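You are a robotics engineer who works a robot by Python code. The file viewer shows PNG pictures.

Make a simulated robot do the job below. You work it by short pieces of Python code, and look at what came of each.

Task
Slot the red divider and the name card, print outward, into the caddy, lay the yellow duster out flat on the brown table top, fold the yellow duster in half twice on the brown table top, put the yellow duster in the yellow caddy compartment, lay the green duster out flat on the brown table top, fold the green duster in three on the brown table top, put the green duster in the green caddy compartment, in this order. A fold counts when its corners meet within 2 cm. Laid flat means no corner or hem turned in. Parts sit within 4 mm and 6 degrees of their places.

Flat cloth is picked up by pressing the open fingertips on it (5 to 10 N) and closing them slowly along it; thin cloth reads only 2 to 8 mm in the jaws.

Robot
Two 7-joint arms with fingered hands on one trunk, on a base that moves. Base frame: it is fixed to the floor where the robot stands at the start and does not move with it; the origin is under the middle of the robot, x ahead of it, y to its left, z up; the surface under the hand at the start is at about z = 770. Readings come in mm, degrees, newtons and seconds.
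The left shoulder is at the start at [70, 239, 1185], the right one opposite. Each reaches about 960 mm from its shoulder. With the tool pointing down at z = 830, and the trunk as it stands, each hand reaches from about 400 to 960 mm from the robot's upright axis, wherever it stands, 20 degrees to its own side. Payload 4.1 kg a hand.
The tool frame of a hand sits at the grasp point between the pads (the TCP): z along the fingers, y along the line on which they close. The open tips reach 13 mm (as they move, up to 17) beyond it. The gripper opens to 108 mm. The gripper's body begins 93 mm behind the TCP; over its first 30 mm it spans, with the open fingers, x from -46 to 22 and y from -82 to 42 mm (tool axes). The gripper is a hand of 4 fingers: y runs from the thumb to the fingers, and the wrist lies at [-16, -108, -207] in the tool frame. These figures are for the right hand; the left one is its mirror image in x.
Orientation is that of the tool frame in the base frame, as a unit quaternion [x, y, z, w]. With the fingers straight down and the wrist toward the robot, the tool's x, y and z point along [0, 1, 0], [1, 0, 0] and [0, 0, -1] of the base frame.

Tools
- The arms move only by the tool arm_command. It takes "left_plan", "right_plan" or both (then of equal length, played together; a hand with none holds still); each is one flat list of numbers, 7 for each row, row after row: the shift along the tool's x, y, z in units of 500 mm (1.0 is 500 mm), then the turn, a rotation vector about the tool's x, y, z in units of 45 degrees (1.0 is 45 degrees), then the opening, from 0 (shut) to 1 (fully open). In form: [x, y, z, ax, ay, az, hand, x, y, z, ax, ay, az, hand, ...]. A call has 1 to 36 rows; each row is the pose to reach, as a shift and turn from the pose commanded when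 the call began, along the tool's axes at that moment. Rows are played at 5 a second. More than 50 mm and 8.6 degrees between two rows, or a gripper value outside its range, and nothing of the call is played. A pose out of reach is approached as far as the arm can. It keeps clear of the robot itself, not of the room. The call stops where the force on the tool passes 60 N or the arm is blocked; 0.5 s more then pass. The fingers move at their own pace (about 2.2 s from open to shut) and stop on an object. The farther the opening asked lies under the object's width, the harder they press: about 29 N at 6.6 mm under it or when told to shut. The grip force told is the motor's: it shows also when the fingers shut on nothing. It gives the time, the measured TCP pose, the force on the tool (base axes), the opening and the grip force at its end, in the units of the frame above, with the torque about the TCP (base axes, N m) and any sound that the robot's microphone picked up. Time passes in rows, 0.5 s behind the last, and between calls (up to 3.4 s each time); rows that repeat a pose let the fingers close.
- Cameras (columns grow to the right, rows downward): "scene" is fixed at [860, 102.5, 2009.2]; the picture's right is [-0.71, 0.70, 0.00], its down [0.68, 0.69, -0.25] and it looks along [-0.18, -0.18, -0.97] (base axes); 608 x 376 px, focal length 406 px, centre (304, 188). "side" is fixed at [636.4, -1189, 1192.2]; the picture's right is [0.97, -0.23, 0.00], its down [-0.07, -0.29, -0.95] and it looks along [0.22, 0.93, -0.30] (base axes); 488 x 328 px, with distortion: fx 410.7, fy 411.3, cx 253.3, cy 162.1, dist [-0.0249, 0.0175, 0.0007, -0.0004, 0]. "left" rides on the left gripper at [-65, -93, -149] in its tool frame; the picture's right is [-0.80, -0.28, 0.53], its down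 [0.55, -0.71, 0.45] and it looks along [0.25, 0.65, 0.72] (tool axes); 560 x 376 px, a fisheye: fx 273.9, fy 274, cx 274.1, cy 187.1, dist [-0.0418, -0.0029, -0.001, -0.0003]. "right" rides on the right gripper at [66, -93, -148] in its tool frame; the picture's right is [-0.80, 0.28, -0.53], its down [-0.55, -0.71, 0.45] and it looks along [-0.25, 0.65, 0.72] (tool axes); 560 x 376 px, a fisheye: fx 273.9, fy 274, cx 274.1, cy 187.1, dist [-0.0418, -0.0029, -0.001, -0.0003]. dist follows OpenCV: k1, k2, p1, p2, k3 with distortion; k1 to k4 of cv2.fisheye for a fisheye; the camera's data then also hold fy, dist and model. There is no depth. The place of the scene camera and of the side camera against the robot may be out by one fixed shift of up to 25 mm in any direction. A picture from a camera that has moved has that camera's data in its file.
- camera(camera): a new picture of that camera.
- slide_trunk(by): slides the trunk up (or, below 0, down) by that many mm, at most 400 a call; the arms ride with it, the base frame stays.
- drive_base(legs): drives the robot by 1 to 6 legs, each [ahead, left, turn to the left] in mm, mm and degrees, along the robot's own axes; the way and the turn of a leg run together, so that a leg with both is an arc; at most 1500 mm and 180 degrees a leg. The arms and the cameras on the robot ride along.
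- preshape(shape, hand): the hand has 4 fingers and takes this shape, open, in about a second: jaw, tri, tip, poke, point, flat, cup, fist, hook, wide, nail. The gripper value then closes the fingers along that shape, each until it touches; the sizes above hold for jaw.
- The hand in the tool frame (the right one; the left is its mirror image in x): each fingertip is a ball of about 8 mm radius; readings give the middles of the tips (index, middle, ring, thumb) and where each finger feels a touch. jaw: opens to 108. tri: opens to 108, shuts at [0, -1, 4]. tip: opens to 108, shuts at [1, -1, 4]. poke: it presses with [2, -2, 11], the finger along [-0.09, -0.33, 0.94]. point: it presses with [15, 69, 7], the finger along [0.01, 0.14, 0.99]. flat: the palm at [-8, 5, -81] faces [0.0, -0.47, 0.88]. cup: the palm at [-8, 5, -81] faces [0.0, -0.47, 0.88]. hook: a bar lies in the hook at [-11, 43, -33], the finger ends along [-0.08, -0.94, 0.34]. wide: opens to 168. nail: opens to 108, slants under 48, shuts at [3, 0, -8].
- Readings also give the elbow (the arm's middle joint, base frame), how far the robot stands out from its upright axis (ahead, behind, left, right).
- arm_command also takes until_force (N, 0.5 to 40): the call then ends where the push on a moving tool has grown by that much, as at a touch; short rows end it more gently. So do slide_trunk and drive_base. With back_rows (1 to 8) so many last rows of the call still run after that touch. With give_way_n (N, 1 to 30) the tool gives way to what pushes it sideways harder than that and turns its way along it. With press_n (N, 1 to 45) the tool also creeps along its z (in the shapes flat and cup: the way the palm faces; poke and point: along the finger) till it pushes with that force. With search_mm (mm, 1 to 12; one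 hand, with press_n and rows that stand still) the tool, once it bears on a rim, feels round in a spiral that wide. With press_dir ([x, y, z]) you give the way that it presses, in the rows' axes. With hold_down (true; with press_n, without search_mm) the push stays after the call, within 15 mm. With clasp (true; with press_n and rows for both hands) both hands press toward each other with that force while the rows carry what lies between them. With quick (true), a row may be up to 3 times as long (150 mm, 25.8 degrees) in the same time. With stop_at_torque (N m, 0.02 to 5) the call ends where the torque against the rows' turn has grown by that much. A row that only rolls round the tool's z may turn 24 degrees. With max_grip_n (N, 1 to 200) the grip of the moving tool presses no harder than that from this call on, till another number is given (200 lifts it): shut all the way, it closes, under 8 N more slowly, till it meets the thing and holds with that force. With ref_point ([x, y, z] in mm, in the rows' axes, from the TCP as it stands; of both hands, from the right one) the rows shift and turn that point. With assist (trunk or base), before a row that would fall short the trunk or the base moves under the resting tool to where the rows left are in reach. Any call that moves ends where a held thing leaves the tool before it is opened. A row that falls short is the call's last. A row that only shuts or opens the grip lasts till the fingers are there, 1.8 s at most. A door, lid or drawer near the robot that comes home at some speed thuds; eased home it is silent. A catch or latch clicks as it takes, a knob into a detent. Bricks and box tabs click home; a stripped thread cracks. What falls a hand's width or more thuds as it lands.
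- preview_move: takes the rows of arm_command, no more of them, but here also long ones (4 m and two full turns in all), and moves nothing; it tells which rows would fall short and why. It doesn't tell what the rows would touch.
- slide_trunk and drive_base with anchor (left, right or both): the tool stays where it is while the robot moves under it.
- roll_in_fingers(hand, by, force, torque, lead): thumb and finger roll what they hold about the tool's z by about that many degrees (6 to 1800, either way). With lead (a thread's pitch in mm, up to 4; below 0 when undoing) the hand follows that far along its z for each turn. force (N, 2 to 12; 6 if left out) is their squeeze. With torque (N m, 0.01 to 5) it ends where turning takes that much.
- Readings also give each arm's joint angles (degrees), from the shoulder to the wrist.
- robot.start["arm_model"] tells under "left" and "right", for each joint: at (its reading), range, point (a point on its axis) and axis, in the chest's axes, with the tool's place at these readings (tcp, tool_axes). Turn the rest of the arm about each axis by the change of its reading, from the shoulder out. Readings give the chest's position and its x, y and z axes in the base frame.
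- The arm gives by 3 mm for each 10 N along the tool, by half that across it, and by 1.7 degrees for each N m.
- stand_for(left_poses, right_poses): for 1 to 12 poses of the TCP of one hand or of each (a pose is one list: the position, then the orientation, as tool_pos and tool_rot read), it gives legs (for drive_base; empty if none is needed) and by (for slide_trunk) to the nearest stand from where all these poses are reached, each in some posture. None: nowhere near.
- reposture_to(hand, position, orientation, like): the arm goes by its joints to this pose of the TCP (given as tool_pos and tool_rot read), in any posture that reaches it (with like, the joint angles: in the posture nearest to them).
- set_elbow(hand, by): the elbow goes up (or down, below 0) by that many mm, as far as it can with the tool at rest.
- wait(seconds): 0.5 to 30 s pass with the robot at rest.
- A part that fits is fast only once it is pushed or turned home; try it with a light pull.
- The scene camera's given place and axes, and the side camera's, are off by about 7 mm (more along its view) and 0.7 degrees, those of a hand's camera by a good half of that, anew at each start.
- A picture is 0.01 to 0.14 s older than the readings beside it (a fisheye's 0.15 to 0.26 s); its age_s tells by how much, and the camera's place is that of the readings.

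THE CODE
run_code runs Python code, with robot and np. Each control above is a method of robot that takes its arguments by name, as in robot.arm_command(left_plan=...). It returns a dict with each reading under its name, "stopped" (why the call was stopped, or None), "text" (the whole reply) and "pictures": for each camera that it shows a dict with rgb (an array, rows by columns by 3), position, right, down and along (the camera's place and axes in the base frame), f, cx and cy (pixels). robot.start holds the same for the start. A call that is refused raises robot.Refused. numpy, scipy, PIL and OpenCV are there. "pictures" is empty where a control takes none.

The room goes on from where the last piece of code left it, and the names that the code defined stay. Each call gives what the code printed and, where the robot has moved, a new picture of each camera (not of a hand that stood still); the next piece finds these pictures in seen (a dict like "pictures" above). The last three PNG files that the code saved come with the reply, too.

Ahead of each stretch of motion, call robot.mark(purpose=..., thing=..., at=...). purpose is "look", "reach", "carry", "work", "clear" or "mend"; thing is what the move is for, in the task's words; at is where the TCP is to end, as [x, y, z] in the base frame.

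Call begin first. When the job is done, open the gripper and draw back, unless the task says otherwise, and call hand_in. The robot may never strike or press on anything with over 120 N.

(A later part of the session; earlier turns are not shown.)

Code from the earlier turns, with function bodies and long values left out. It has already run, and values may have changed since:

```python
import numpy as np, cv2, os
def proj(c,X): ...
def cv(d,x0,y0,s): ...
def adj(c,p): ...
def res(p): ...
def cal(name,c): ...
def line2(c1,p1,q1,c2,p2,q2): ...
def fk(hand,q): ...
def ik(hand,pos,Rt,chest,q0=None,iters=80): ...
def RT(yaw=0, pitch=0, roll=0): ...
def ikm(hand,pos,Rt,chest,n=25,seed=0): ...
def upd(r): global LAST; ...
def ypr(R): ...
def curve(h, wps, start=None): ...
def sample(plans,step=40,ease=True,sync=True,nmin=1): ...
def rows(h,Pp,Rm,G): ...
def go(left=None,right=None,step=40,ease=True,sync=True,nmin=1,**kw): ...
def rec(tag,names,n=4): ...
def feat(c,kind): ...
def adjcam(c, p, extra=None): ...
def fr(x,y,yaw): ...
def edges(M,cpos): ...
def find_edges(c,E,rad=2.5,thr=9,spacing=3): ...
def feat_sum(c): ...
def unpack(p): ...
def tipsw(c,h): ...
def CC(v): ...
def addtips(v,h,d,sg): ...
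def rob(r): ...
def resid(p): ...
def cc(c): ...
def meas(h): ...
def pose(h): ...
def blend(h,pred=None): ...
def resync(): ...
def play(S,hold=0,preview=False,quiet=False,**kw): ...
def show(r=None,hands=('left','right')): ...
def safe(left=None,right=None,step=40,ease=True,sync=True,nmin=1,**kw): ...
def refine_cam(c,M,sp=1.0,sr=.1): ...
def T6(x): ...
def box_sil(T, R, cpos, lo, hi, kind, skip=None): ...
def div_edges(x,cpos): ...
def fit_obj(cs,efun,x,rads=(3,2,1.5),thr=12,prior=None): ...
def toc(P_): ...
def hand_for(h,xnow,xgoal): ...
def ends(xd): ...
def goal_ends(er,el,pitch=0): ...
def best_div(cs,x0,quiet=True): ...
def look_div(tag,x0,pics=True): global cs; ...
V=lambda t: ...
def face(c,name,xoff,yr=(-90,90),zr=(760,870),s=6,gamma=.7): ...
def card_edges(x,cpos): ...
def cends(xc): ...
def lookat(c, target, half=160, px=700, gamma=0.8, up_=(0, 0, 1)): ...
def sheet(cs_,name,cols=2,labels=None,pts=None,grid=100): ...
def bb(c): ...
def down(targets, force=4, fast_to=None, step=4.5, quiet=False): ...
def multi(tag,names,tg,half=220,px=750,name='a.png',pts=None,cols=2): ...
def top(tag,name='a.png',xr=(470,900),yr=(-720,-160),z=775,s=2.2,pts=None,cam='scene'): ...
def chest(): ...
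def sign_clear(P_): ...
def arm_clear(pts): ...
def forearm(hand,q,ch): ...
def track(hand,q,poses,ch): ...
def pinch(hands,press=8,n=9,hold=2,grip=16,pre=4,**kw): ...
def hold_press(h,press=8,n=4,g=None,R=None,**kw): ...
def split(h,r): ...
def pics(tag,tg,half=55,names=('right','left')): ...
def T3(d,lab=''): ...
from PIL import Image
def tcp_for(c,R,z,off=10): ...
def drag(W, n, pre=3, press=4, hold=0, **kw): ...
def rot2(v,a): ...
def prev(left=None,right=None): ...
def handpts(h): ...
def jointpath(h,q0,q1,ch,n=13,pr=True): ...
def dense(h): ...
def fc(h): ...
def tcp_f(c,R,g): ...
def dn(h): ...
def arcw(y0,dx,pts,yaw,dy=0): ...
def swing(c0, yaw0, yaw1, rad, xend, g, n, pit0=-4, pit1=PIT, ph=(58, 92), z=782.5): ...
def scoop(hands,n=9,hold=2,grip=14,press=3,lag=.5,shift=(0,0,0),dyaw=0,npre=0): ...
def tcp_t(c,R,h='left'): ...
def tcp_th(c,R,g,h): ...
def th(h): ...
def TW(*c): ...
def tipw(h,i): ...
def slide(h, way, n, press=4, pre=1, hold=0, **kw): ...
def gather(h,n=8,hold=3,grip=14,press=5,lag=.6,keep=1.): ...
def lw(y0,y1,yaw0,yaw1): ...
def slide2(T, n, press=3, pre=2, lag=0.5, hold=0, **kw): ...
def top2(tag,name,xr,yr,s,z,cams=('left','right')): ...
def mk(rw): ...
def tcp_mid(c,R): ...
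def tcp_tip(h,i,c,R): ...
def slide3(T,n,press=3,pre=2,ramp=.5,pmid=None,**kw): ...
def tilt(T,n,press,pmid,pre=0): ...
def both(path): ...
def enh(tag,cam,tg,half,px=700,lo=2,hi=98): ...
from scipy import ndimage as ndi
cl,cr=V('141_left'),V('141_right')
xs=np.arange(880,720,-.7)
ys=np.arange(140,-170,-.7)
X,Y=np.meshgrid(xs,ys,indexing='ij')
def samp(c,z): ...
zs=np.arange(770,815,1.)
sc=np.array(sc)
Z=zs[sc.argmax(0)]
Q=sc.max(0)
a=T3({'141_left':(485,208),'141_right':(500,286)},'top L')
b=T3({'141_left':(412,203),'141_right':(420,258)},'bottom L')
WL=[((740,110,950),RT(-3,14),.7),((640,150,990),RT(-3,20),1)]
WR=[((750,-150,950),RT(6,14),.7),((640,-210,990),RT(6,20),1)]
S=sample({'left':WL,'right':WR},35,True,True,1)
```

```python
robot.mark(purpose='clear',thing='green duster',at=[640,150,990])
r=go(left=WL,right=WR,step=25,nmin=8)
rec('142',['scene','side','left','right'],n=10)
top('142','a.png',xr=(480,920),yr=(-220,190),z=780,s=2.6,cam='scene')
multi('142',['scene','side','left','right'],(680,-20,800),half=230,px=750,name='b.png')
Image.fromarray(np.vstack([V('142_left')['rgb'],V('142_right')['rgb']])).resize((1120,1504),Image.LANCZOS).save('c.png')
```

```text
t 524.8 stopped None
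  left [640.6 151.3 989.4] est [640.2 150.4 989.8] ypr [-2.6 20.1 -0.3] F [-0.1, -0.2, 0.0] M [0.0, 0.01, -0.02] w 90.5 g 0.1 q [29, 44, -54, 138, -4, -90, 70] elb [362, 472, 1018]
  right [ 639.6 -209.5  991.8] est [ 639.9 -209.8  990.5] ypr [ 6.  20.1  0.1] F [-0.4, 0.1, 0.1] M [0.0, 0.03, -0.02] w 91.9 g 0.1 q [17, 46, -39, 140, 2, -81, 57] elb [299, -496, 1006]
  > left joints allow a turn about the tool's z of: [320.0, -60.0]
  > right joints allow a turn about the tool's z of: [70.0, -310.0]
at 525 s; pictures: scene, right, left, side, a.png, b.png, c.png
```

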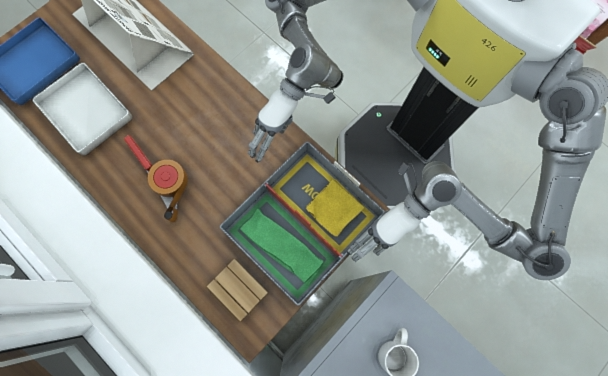

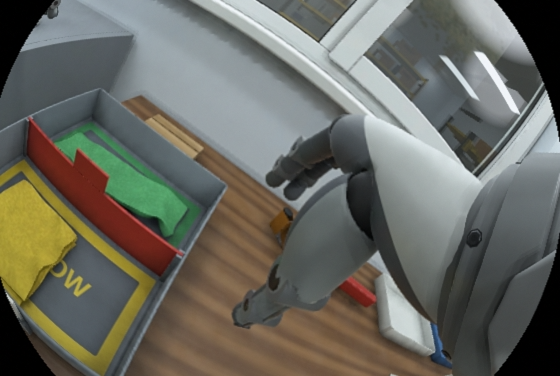

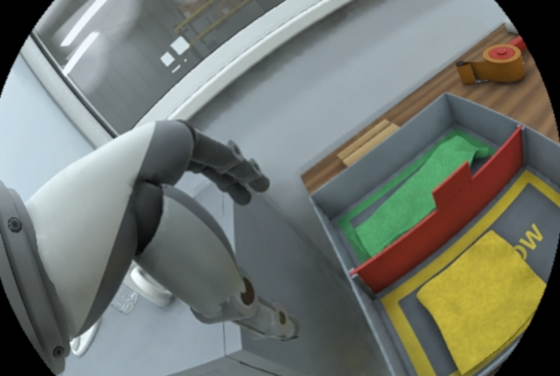

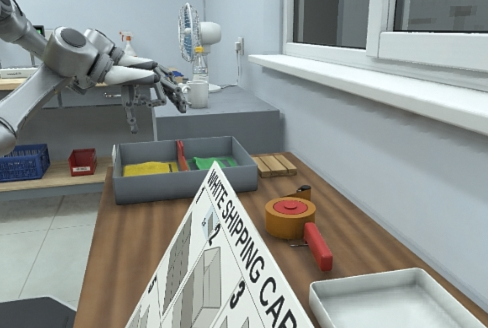

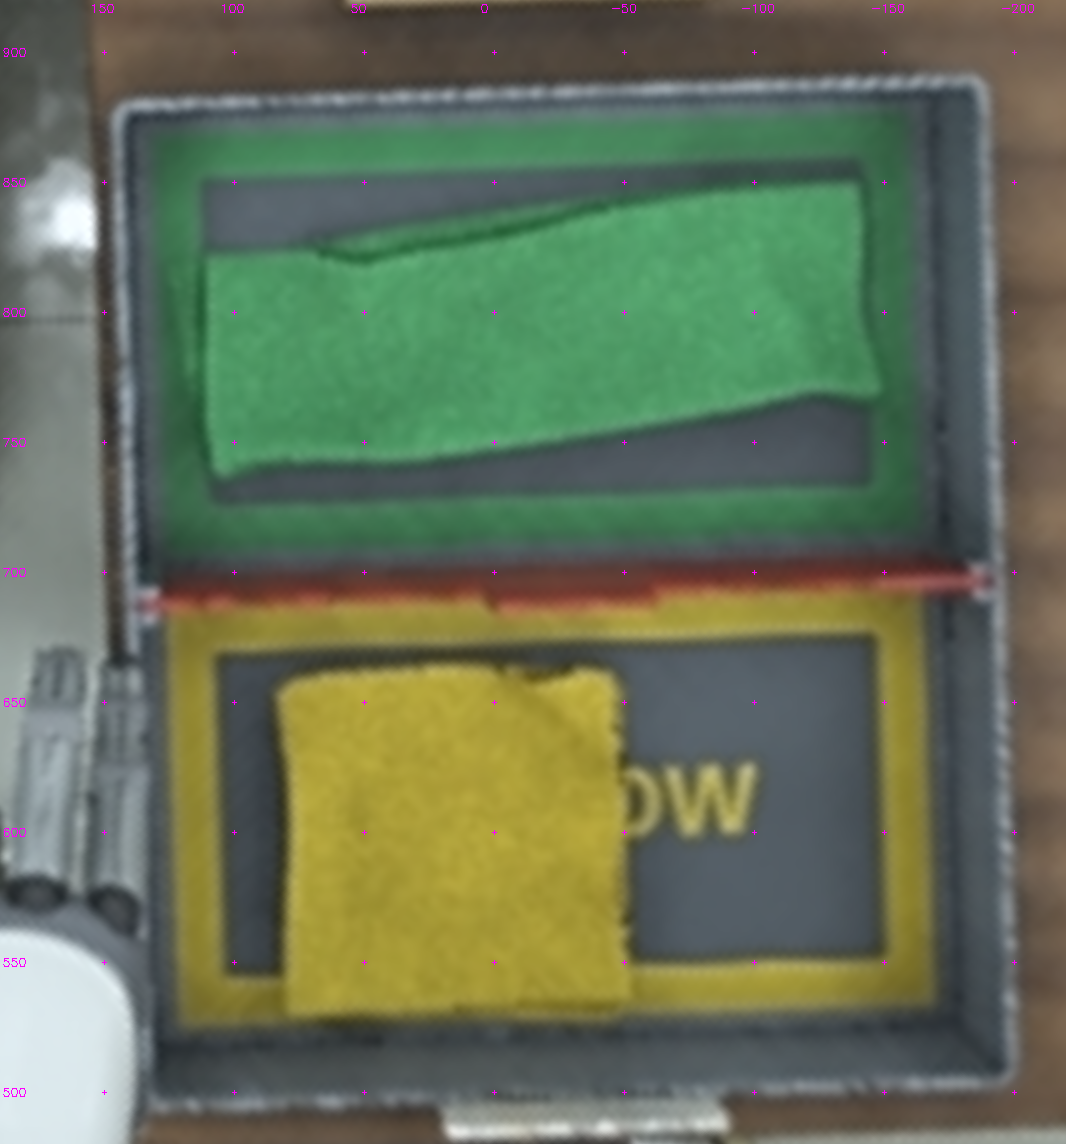

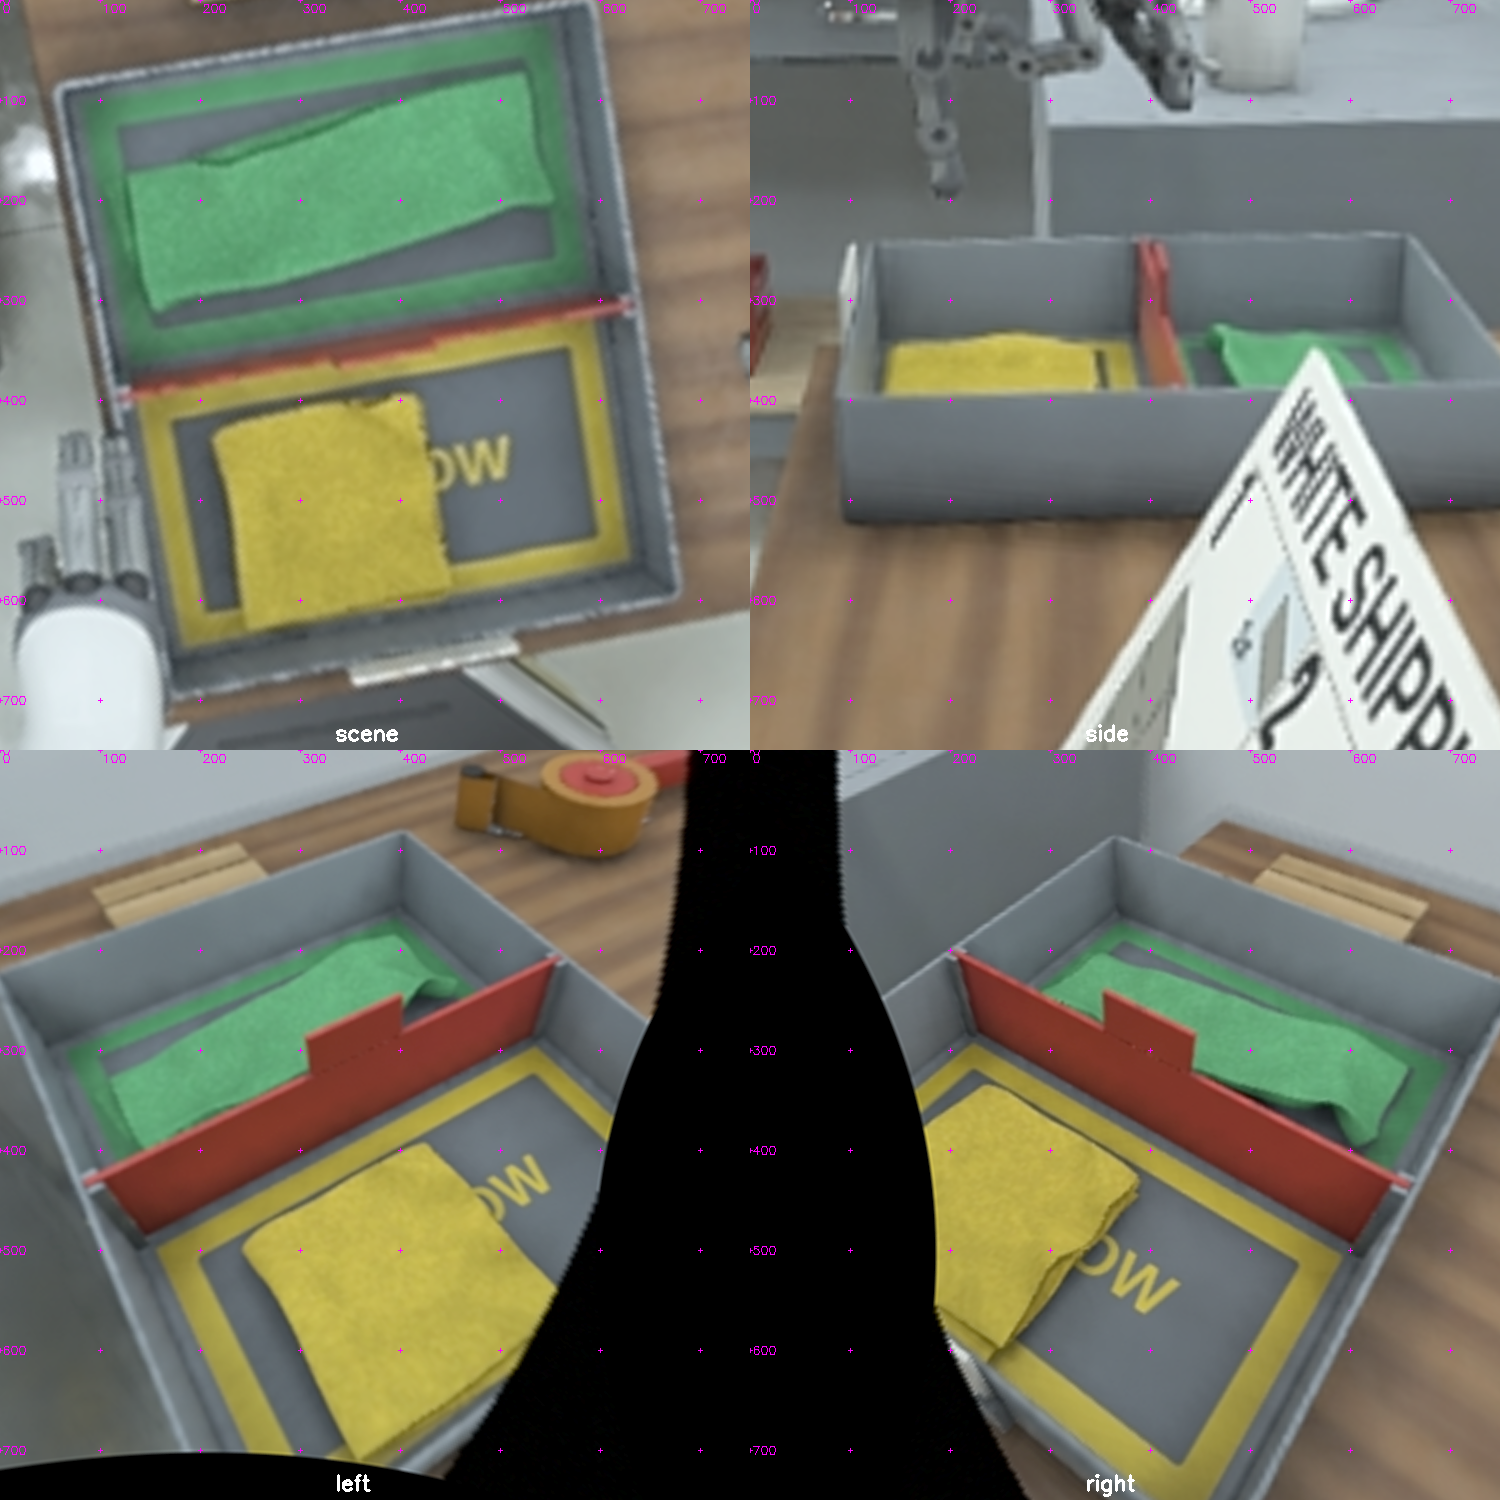

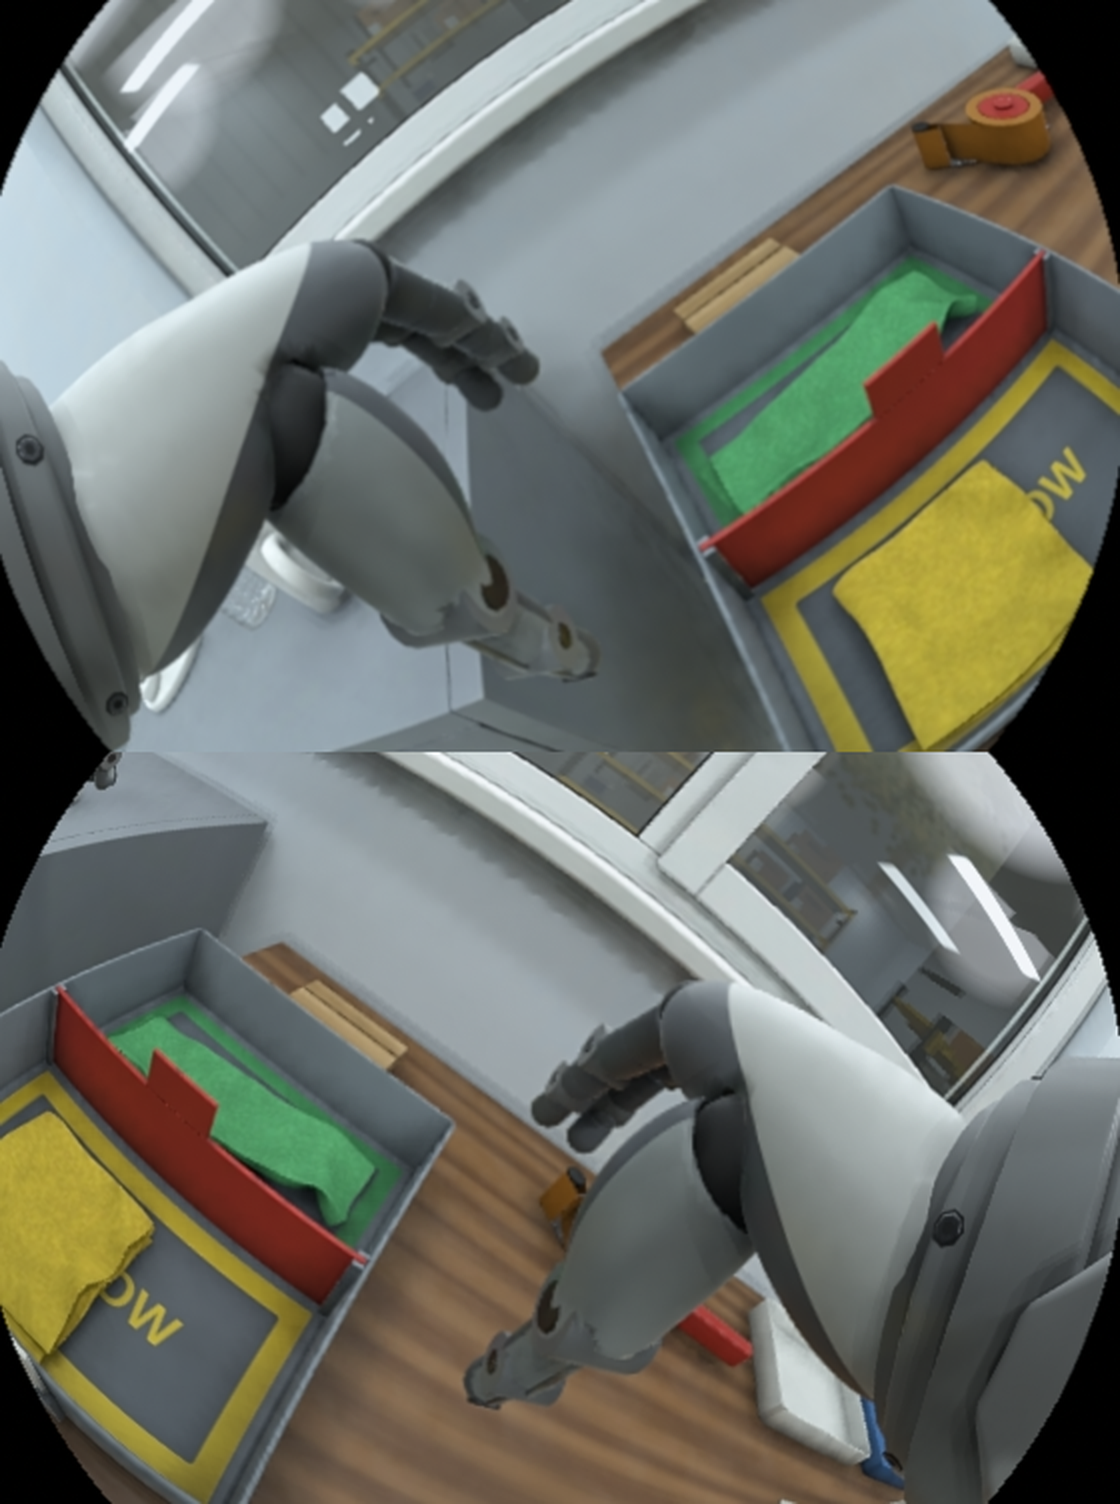

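```python
s0=robot.start['pictures']['scene']['rgb']; s1=robot.camera(camera='scene')['pictures']['scene']['rgb']
Image.fromarray(np.vstack([s0,s1])).resize((1216,1504),Image.LANCZOS).save('a.png')
sheet([enh('142','right',(805,-135,785),60),enh('142','right',(545,-45,782),45),enh('142','right',(650,-45,782),45),enh('142','left',(540,75,782),45)],'b.png',labels=['green R','yellow near R','yellow far R','yellow near L'])
```

```text
at 525 s; pictures: a.png, b.png
```

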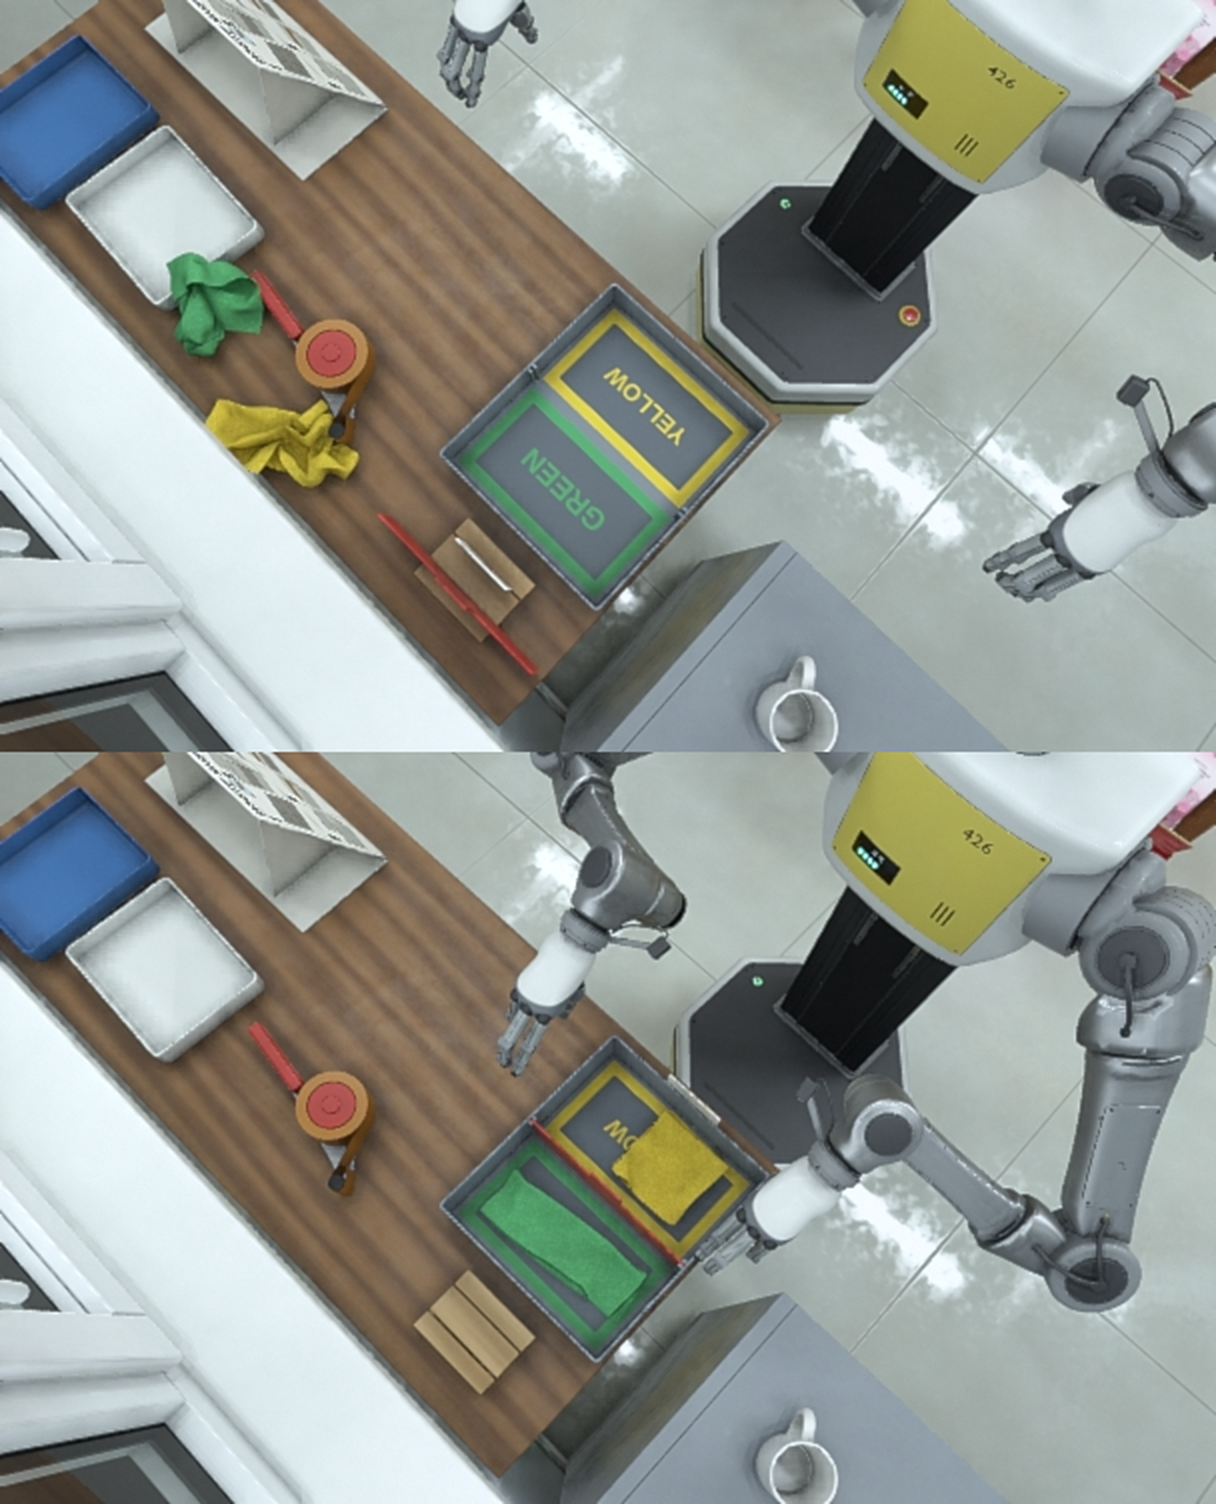

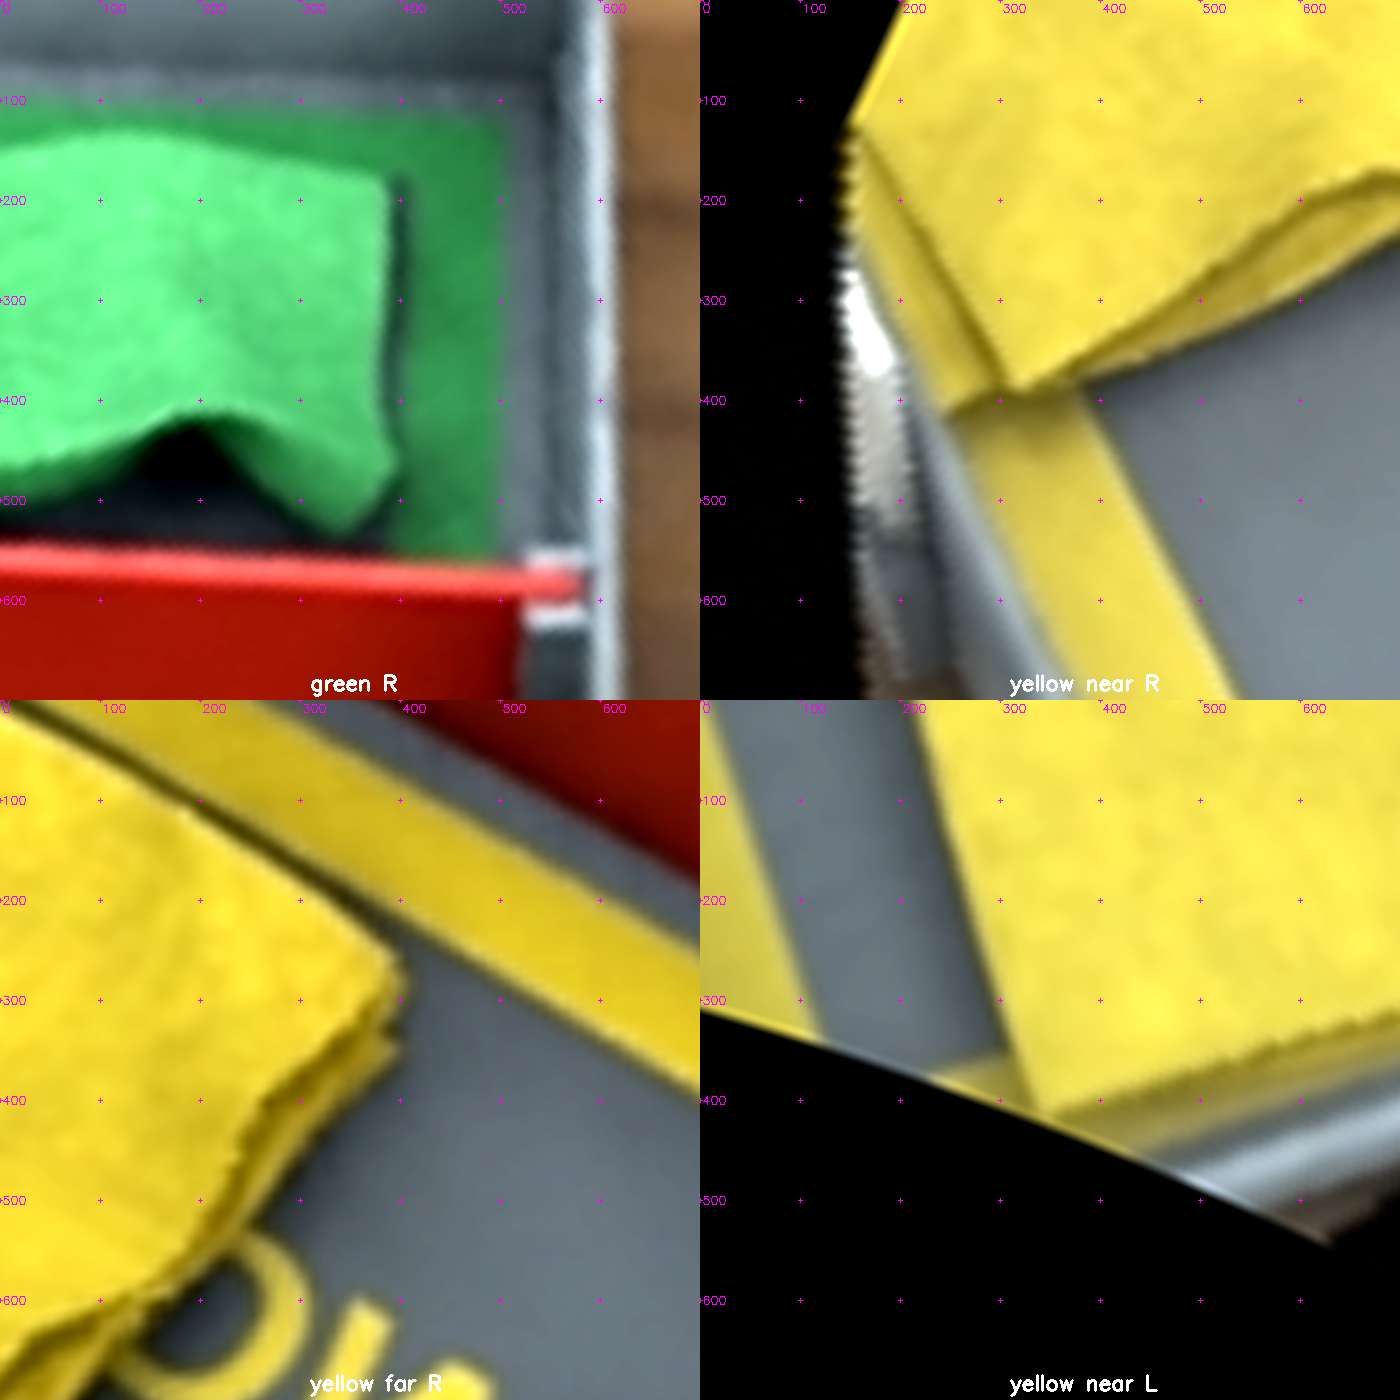

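Request:
hand_in()

```text
Handed in.
```

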